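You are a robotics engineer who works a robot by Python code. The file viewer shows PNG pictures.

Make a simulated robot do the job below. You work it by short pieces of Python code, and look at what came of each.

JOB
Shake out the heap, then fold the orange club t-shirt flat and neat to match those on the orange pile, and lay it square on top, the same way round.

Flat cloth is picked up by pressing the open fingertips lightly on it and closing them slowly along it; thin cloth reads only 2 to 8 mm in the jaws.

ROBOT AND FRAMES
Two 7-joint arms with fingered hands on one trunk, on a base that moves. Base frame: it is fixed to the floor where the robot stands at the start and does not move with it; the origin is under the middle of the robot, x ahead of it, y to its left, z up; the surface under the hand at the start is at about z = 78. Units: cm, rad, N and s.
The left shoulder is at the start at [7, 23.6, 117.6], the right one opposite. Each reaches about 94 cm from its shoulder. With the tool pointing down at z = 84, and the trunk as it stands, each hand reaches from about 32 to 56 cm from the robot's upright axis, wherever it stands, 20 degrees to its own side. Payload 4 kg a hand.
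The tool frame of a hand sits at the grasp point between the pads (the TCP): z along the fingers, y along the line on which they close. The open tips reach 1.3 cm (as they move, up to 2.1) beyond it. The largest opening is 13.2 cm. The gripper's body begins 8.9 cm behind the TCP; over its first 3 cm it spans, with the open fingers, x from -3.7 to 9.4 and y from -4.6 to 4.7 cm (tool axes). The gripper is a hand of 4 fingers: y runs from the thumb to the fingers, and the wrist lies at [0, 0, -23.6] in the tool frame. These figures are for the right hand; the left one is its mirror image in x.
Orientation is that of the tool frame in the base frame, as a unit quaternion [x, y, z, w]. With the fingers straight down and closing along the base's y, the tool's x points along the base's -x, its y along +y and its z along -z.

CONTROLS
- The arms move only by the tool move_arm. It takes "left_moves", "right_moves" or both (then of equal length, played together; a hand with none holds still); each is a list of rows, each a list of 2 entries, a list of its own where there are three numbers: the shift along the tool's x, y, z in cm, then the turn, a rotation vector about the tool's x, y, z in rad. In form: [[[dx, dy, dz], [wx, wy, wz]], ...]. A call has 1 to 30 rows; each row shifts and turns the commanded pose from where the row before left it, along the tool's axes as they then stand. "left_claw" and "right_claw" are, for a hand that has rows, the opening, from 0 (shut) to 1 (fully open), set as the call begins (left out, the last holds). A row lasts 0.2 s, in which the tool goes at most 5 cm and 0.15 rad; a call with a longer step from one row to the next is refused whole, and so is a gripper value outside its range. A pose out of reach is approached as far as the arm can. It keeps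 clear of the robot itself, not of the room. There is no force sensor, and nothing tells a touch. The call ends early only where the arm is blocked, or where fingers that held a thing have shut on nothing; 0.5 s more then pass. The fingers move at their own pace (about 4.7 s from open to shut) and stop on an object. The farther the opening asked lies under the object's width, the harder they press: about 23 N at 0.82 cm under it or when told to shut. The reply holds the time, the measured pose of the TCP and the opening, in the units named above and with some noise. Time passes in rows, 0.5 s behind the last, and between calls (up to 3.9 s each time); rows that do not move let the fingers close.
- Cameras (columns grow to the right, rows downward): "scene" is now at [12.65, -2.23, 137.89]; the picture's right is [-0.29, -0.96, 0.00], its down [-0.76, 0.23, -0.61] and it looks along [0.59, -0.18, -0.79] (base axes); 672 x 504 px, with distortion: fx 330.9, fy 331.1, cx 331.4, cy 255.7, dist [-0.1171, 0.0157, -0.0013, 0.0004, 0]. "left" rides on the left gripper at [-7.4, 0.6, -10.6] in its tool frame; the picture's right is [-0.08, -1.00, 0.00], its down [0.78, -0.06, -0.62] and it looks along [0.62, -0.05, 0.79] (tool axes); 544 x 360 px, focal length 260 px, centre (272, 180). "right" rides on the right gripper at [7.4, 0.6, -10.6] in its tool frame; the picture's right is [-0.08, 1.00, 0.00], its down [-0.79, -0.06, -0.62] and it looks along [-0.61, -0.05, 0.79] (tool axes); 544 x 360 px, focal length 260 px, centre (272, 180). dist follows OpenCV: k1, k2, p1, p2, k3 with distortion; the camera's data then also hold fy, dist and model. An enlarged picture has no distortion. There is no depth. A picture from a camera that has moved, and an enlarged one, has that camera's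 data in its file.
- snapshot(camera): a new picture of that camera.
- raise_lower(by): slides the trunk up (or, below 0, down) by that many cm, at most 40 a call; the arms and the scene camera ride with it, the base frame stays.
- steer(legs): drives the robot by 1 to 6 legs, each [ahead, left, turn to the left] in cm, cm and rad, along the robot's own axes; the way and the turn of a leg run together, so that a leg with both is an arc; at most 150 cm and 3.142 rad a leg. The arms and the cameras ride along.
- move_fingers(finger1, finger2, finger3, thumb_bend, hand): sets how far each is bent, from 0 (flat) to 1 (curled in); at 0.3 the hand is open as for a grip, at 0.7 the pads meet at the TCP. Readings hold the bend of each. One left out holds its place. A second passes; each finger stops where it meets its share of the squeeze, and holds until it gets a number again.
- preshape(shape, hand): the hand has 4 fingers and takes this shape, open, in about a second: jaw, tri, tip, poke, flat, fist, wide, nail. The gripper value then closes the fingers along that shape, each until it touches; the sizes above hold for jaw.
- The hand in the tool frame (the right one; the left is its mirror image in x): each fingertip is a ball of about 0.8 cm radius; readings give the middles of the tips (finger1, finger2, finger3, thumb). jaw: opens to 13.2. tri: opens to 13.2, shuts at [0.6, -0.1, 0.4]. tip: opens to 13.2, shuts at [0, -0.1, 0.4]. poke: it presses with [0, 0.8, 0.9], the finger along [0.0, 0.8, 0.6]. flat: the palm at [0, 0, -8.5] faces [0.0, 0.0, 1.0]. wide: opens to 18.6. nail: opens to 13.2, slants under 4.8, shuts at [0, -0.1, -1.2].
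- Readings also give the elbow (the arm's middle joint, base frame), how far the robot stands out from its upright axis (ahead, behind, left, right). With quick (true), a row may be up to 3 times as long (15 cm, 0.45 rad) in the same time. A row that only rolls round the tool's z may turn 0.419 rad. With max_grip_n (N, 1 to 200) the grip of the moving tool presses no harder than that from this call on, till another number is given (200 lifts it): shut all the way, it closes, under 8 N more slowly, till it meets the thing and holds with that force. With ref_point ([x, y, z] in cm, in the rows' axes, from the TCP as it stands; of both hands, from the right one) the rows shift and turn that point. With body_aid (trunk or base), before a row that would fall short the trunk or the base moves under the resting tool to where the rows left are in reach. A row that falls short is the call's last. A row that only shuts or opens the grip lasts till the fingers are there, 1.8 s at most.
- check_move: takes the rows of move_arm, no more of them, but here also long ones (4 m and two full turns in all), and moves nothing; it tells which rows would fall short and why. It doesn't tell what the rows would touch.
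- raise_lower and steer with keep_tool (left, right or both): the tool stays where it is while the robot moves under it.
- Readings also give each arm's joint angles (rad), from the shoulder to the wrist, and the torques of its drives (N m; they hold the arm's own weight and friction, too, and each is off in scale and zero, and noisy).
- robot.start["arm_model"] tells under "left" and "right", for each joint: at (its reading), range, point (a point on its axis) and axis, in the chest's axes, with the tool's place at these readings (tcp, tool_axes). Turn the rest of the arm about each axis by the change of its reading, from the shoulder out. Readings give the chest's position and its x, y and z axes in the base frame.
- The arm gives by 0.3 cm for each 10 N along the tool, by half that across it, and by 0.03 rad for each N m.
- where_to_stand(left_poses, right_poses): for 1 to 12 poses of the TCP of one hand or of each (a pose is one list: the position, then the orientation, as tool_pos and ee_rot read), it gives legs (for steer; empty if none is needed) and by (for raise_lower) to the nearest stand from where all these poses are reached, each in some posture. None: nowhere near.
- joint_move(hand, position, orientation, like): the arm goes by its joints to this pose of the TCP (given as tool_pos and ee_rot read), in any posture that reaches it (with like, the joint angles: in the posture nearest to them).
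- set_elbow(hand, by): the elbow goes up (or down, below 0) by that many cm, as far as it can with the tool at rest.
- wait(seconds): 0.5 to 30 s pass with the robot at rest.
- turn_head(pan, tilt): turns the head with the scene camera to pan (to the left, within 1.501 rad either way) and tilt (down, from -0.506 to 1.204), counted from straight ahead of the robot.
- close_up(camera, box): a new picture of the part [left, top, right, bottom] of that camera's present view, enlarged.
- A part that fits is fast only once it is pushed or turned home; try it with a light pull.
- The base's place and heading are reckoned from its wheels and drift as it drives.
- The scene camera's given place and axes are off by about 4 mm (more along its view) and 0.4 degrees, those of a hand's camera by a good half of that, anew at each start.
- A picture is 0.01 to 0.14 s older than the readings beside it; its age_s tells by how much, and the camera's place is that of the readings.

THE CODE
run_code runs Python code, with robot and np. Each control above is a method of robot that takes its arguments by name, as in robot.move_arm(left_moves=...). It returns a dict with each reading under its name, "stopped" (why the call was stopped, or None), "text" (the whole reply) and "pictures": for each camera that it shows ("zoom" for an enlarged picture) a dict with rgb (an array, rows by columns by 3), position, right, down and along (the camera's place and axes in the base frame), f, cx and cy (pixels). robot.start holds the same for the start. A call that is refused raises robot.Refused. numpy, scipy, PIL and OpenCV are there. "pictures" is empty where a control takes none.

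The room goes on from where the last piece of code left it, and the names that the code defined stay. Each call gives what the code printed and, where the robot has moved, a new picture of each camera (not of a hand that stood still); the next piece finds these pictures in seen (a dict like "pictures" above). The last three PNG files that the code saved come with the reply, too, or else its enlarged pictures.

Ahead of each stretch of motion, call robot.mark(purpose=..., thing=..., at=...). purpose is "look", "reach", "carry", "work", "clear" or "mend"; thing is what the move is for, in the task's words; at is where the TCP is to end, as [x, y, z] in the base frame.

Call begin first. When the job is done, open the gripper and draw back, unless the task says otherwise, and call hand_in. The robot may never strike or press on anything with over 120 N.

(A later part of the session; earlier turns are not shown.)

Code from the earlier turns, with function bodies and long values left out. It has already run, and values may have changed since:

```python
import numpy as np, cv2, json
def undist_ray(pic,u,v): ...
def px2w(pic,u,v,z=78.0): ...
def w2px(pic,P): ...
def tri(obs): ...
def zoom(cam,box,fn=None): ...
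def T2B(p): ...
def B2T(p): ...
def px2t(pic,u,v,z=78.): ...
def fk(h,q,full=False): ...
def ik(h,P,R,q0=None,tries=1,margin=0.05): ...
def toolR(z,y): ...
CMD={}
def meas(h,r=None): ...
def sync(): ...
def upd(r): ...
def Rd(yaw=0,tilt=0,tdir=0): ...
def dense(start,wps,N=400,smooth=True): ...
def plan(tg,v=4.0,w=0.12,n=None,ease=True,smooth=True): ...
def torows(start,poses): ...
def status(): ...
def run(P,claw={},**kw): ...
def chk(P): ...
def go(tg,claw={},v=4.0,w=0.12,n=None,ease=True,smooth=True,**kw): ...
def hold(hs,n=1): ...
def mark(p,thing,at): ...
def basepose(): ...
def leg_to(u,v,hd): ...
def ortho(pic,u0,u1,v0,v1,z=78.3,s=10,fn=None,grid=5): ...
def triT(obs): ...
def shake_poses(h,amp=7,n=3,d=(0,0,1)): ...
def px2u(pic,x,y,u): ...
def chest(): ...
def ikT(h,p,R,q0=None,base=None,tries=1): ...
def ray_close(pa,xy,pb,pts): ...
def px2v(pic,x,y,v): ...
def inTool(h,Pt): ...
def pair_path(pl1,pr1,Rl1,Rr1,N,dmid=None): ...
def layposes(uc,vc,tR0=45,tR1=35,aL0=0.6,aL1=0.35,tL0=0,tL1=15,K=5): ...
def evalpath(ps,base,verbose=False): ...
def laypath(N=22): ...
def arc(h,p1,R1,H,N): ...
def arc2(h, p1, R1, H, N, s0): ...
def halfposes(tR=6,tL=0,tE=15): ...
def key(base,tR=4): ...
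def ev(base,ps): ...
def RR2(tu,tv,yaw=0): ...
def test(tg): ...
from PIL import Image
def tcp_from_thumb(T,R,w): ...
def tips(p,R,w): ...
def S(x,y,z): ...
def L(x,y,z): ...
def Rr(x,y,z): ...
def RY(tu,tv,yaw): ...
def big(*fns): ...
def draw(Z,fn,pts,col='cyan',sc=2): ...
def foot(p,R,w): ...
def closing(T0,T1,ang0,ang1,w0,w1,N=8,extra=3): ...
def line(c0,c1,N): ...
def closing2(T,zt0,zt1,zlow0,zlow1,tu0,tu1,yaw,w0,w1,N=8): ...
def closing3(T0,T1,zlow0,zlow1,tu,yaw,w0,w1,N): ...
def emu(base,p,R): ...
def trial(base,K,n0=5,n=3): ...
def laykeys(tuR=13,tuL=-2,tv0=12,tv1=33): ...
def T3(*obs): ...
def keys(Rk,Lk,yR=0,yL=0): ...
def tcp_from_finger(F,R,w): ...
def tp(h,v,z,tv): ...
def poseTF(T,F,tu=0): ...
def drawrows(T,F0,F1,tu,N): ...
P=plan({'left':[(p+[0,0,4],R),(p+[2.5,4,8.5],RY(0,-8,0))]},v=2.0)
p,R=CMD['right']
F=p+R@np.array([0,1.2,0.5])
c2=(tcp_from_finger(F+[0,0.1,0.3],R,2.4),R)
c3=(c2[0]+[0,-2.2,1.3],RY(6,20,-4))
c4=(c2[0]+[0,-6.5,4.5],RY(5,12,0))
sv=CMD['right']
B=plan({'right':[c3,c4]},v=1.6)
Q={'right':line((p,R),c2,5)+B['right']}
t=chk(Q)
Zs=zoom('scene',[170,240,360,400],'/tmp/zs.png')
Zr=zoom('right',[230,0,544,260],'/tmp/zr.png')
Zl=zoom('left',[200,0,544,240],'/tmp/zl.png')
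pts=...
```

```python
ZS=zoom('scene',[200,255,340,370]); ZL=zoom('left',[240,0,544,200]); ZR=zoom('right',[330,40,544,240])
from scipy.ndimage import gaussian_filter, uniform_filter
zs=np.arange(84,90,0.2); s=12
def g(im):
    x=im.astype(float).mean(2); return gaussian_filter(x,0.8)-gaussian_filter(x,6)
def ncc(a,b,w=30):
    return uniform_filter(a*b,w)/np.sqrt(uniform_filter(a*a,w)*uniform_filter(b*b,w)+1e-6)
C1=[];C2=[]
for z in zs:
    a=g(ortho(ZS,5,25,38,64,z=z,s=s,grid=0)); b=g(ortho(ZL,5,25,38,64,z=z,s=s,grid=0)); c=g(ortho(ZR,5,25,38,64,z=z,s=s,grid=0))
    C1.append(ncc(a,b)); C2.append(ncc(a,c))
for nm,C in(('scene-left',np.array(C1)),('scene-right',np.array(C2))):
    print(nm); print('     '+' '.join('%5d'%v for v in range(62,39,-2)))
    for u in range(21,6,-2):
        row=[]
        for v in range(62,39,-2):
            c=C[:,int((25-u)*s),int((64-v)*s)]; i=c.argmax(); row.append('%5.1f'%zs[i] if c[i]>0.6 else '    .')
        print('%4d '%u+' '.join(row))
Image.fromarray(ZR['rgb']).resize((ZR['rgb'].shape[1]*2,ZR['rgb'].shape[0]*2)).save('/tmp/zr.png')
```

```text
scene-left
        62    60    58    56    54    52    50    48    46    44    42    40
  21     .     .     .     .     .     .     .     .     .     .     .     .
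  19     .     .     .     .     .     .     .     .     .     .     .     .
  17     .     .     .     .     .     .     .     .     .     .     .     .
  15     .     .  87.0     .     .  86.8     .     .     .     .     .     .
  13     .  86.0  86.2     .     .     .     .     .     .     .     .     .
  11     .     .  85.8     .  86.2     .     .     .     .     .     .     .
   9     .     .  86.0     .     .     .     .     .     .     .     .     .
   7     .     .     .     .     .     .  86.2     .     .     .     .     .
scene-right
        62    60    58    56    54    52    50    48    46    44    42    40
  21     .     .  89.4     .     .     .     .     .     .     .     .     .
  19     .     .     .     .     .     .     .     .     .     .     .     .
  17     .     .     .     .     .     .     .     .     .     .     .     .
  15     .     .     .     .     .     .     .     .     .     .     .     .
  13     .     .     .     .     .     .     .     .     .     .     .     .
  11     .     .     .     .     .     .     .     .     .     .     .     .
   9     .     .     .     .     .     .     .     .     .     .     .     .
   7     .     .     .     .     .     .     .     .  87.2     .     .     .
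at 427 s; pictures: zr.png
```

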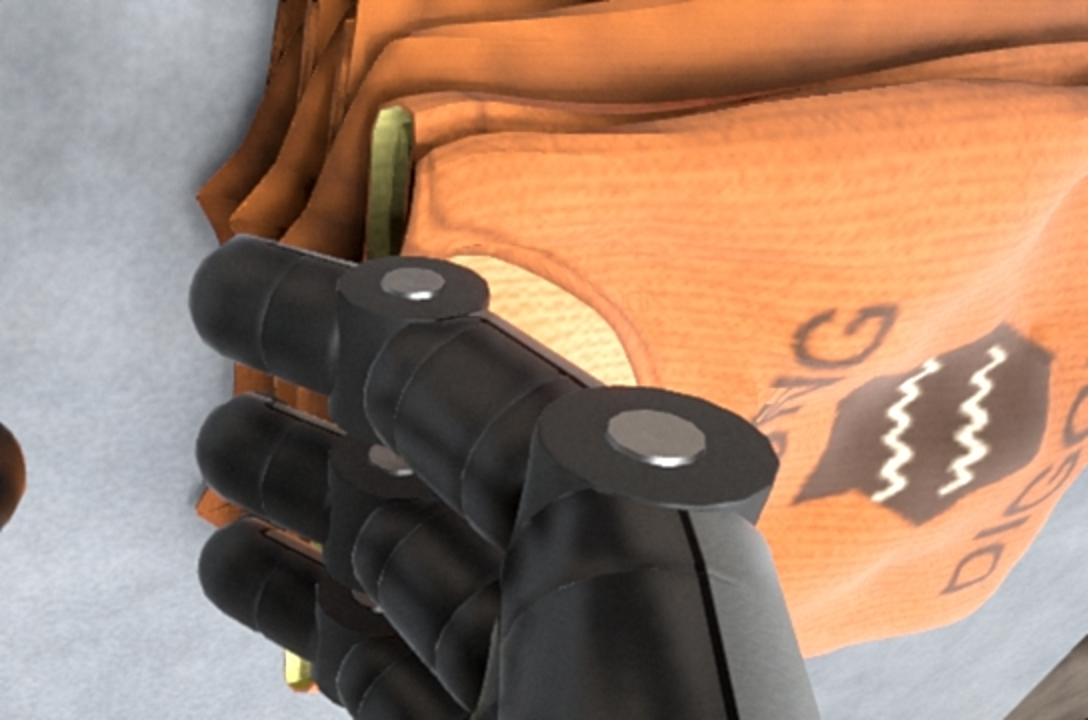

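```python
ims=[ortho(Z,5,25,38,64,z=86.5,s=24,grid=2) for Z in (ZS,ZL,ZR)]
Image.fromarray(np.vstack([np.hstack(ims[:2]),np.hstack([ims[2],(ims[0].astype(int)//2+ims[2].astype(int)//2).astype(np.uint8)])])).save('/tmp/o1.png')
print([np.round(B2T(Z['position']),1) for Z in (ZS,ZL,ZR)])
```

```text
[array([-17.2,  47.2, 145.5]), array([ 18. ,  64.9, 104.7]), array([ -0.3,  31.7, 100.3])]
at 427 s; pictures: o1.png
```

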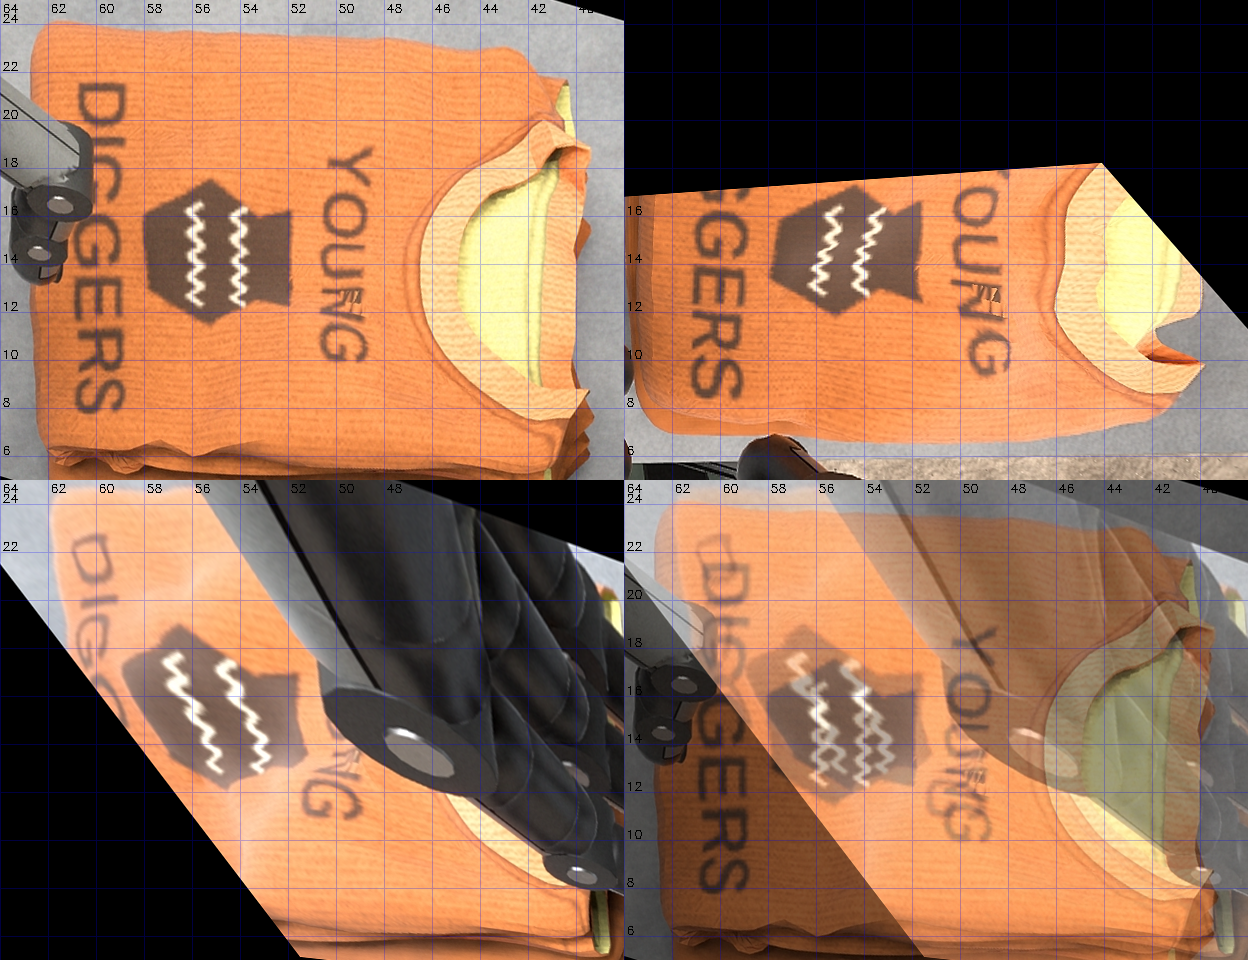

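```python
def PF(F,tv,tu=0,w=2.4):
    R=RY(tu,tv,0); return (tcp_from_finger(F,R,w),R)
Rt=[PF((18.0,39.5,90.3),10),PF((19.2,41.6,88.6),8),PF((19.3,41.3,86.0),8),PF((19.5,39.6,85.7),8),PF((19.3,38.2,88.0),8),PF((16,33,94),8)]
Lt=[PF((11,58,92.5),-6),PF((11,52.3,89.3),-3),PF((11,52.1,85.9),-2),PF((11,52.1,85.9),-2),PF((11,52.3,89.3),-3),PF((14.5,56,92.5),-4)]
P=plan({'right':Rt,'left':Lt},v=1.7,w=0.08)
t=chk(P); print(len(P['left']),t[:300].split('\nleft fingertips')[0])
if t.startswith('every'):
    mark('work','top of the folded t-shirt',(15,45,86.4))
    run(P); status()
    Zs=zoom('scene',[170,240,360,400],'/tmp/zs.png'); big('zs')
```

```text
23 every row is in reach
left T [14.49 54.02 93.17] err [-0.01 -0.04  0.03] ang 0.001 grip 2.41 q [1.929, 0.696, -2.046, 2.248, -1.148, 0.047, -1.349]
right T [16.05 30.92 94.22] err [ 0.05 -0.05  0.  ] ang 0.004 grip 2.38 q [1.974, 0.372, -2.124, 1.852, -0.953, 0.307, 1.18]
t 431.9 chest [-29.09  50.65 125.59] stopped None
at 432 s; pictures: scene, right, left, zs.png
```

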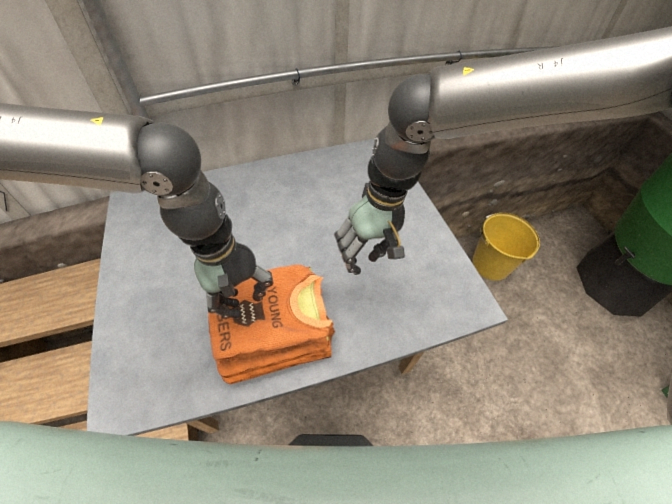

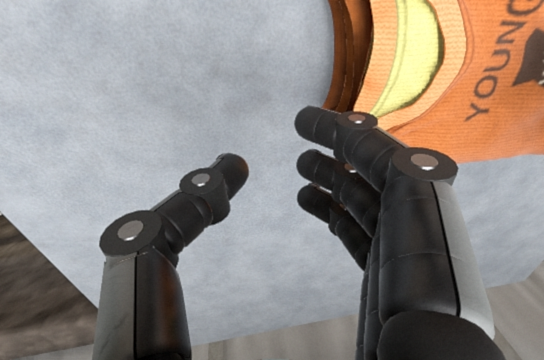

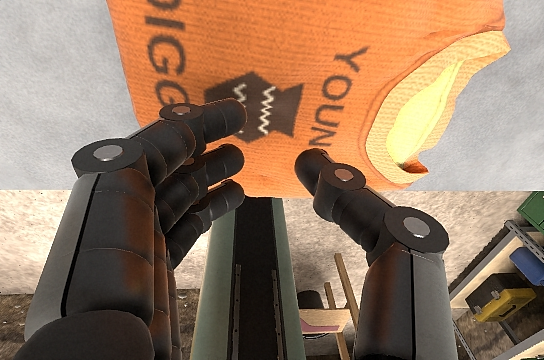

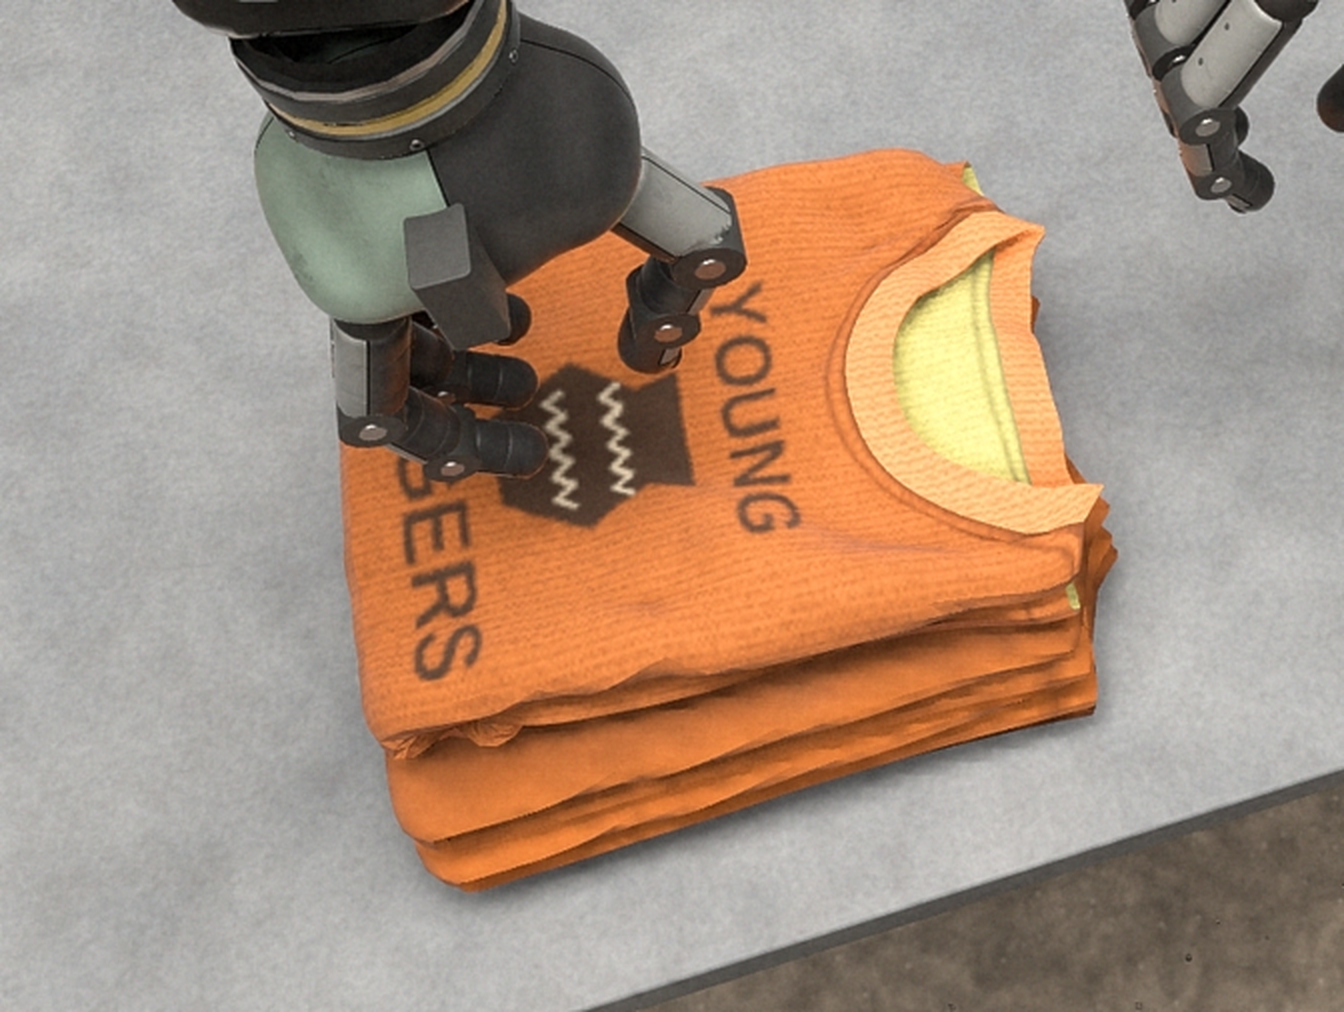

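```python
ZS=zoom('scene',[200,255,340,370]); ZL=zoom('left',[100,0,544,220]); ZR=zoom('right',[320,0,544,180])
ims=[ortho(Z,5,25,37,64,z=86.5,s=24,grid=2) for Z in (ZS,ZL,ZR)]
Image.fromarray(np.vstack([np.hstack(ims[:2]),np.hstack([ims[2],(ims[1].astype(int)//2+ims[2].astype(int)//2).astype(np.uint8)])])).save('/tmp/o1.png')
print([np.round(B2T(Z['position']),1) for Z in (ZS,ZL,ZR)])
```

```text
[array([-17.2,  47.1, 145.6]), array([ 21.8,  55.3, 103.6]), array([  8.7,  29.9, 104.8])]
at 432 s; pictures: o1.png
```

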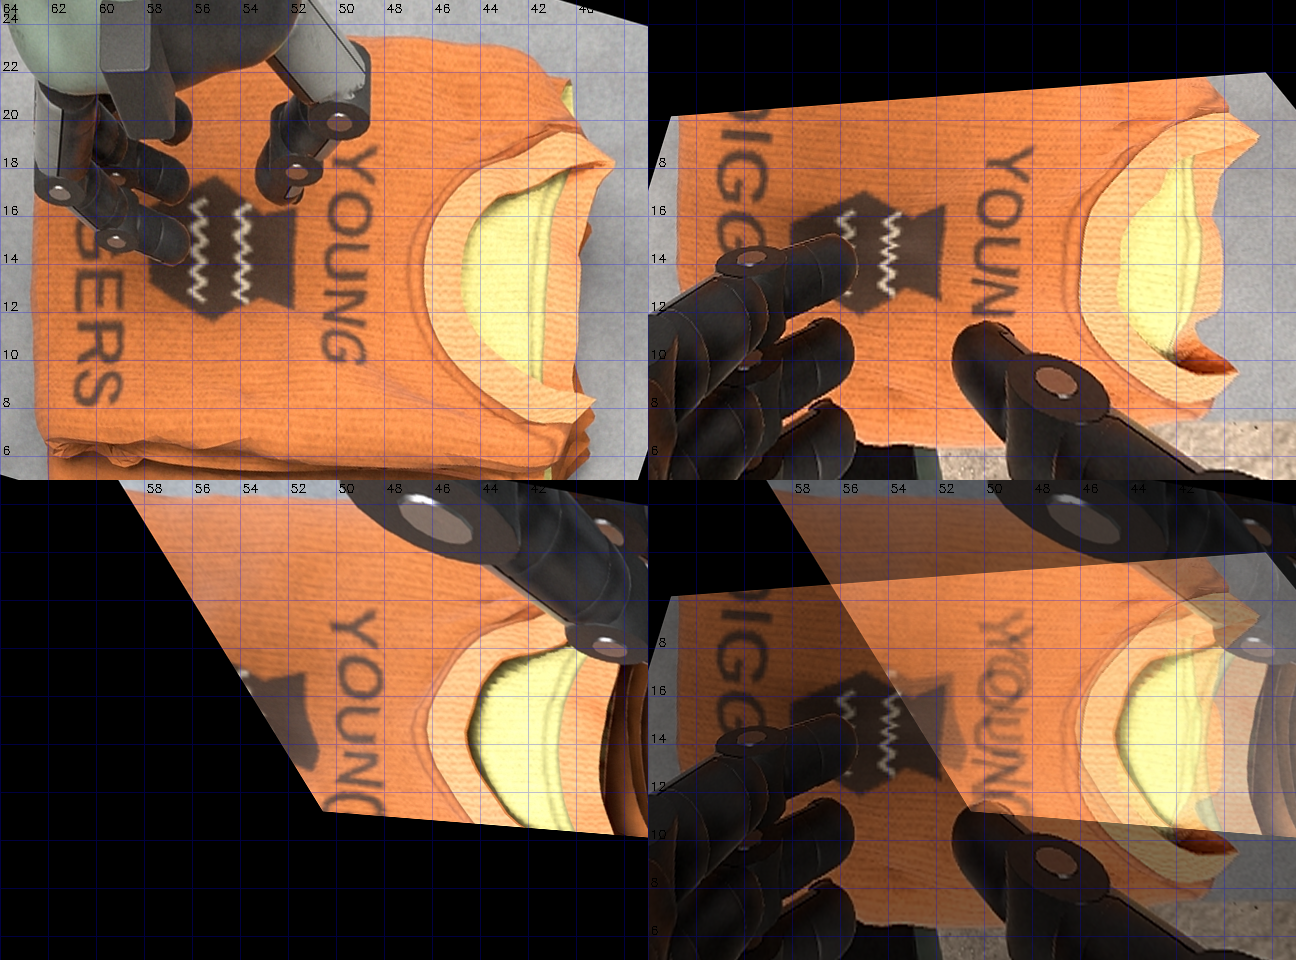

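```python
P=plan({'left':[((16,62,99),RY(0,-4,0)),((19,76,103),RY(0,-4,0))],'right':[((14.5,26,99),RY(0,6,0)),((11,17,103),RY(0,4,0))]},v=2.6)
t=chk(P); print(len(P['left']),t[:300].split('\nleft fingertips')[0]); assert t.startswith('every')
mark('clear','folded t-shirt',(19,76,103))
run(P,claw={'left':1.0,'right':1.0}); status()
Zs=zoom('scene',[180,245,355,395],'/tmp/zs.png'); big('zs')
o=ortho(Zs,0,30,34,68,z=86.0,s=30,fn='/tmp/o1.png')
```

```text
12 every row is in reach
left T [ 18.97  76.03 102.94] err [-0.03  0.03 -0.06] ang 0.003 grip 13.19 q [2.627, 1.293, -2.47, 2.217, -1.468, 0.302, -2.025]
right T [ 11.03  16.97 102.96] err [ 0.03 -0.03 -0.04] ang 0.005 grip 13.12 q [2.227, 0.71, -2.178, 1.998, -1.173, 0.417, 0.93]
t 434.7 chest [-29.14  50.74 125.63] stopped None
at 435 s; pictures: scene, right, left, zs.png, o1.png
```

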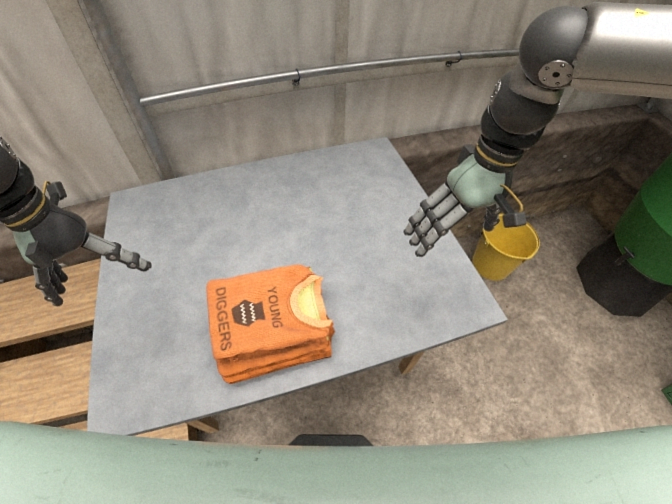

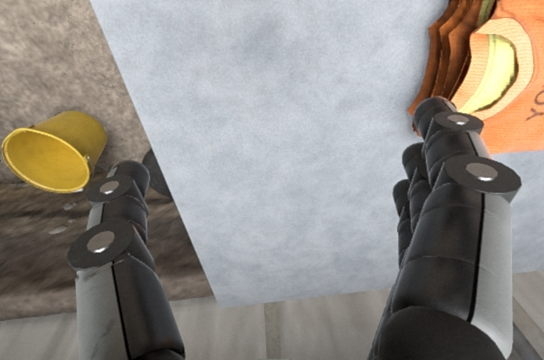

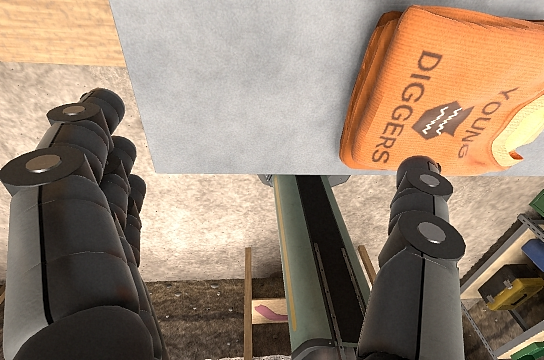

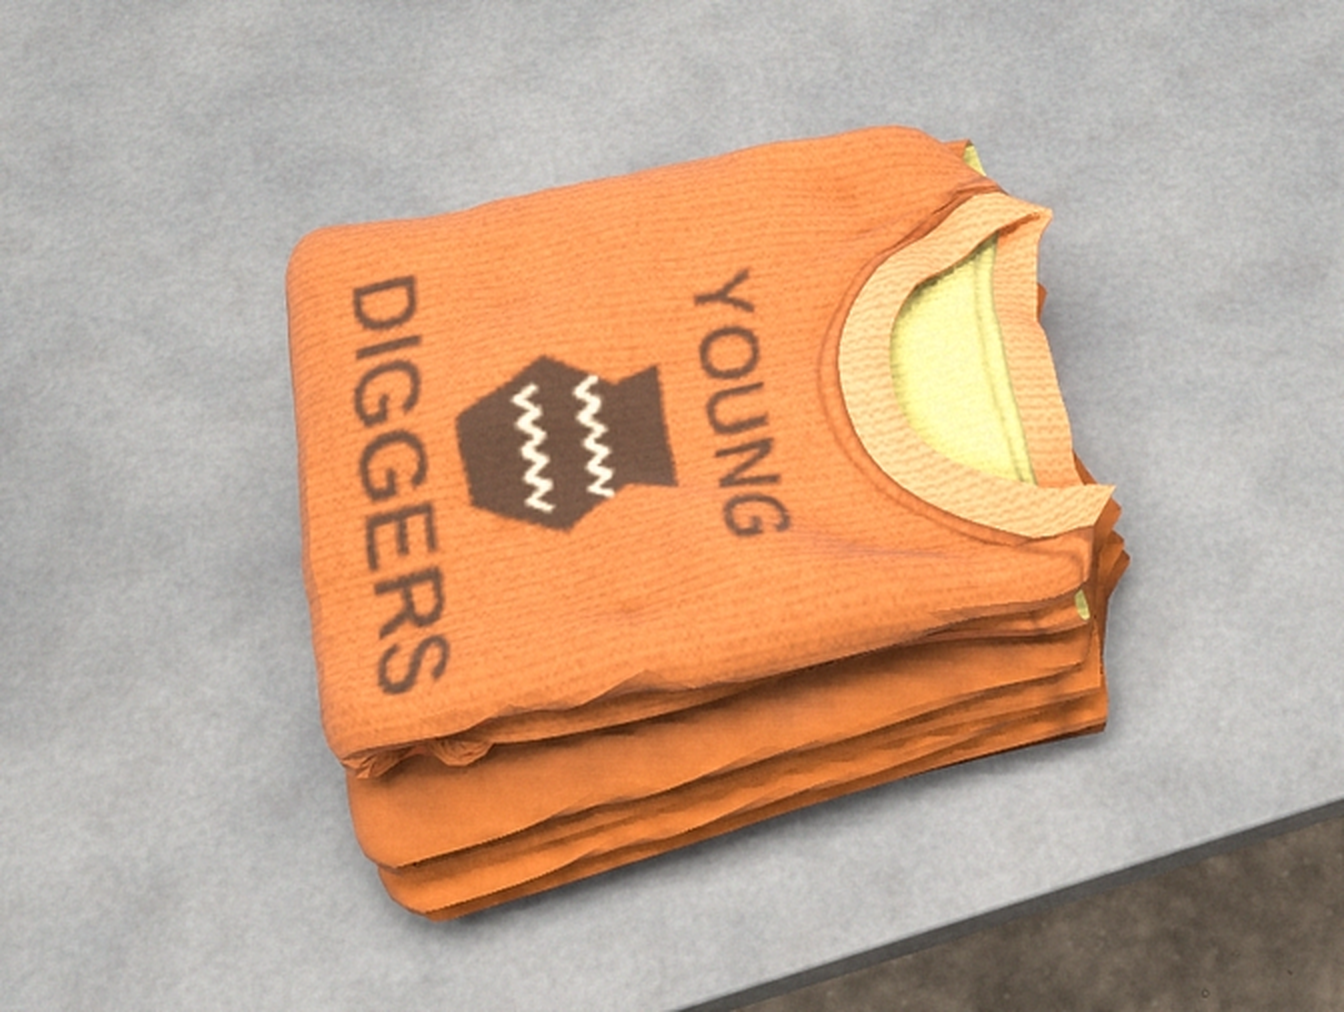

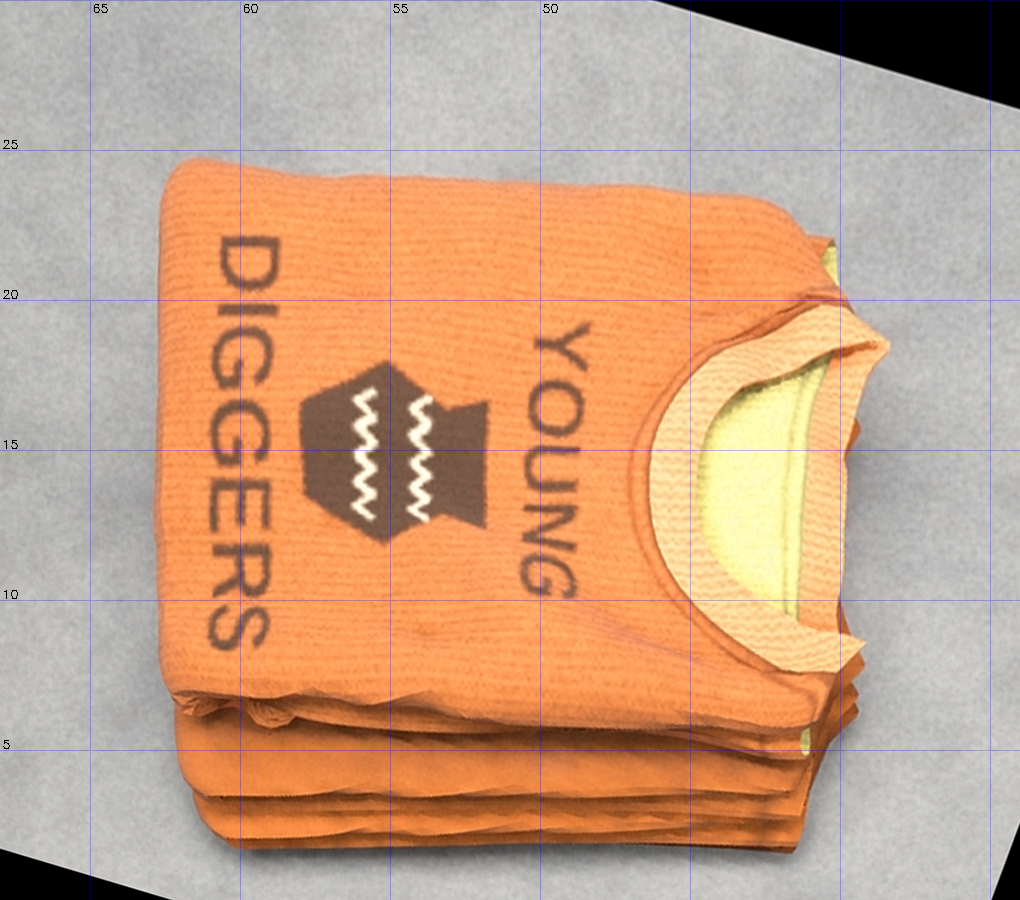

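Request:
hand_in()

```text
Handed in.
```

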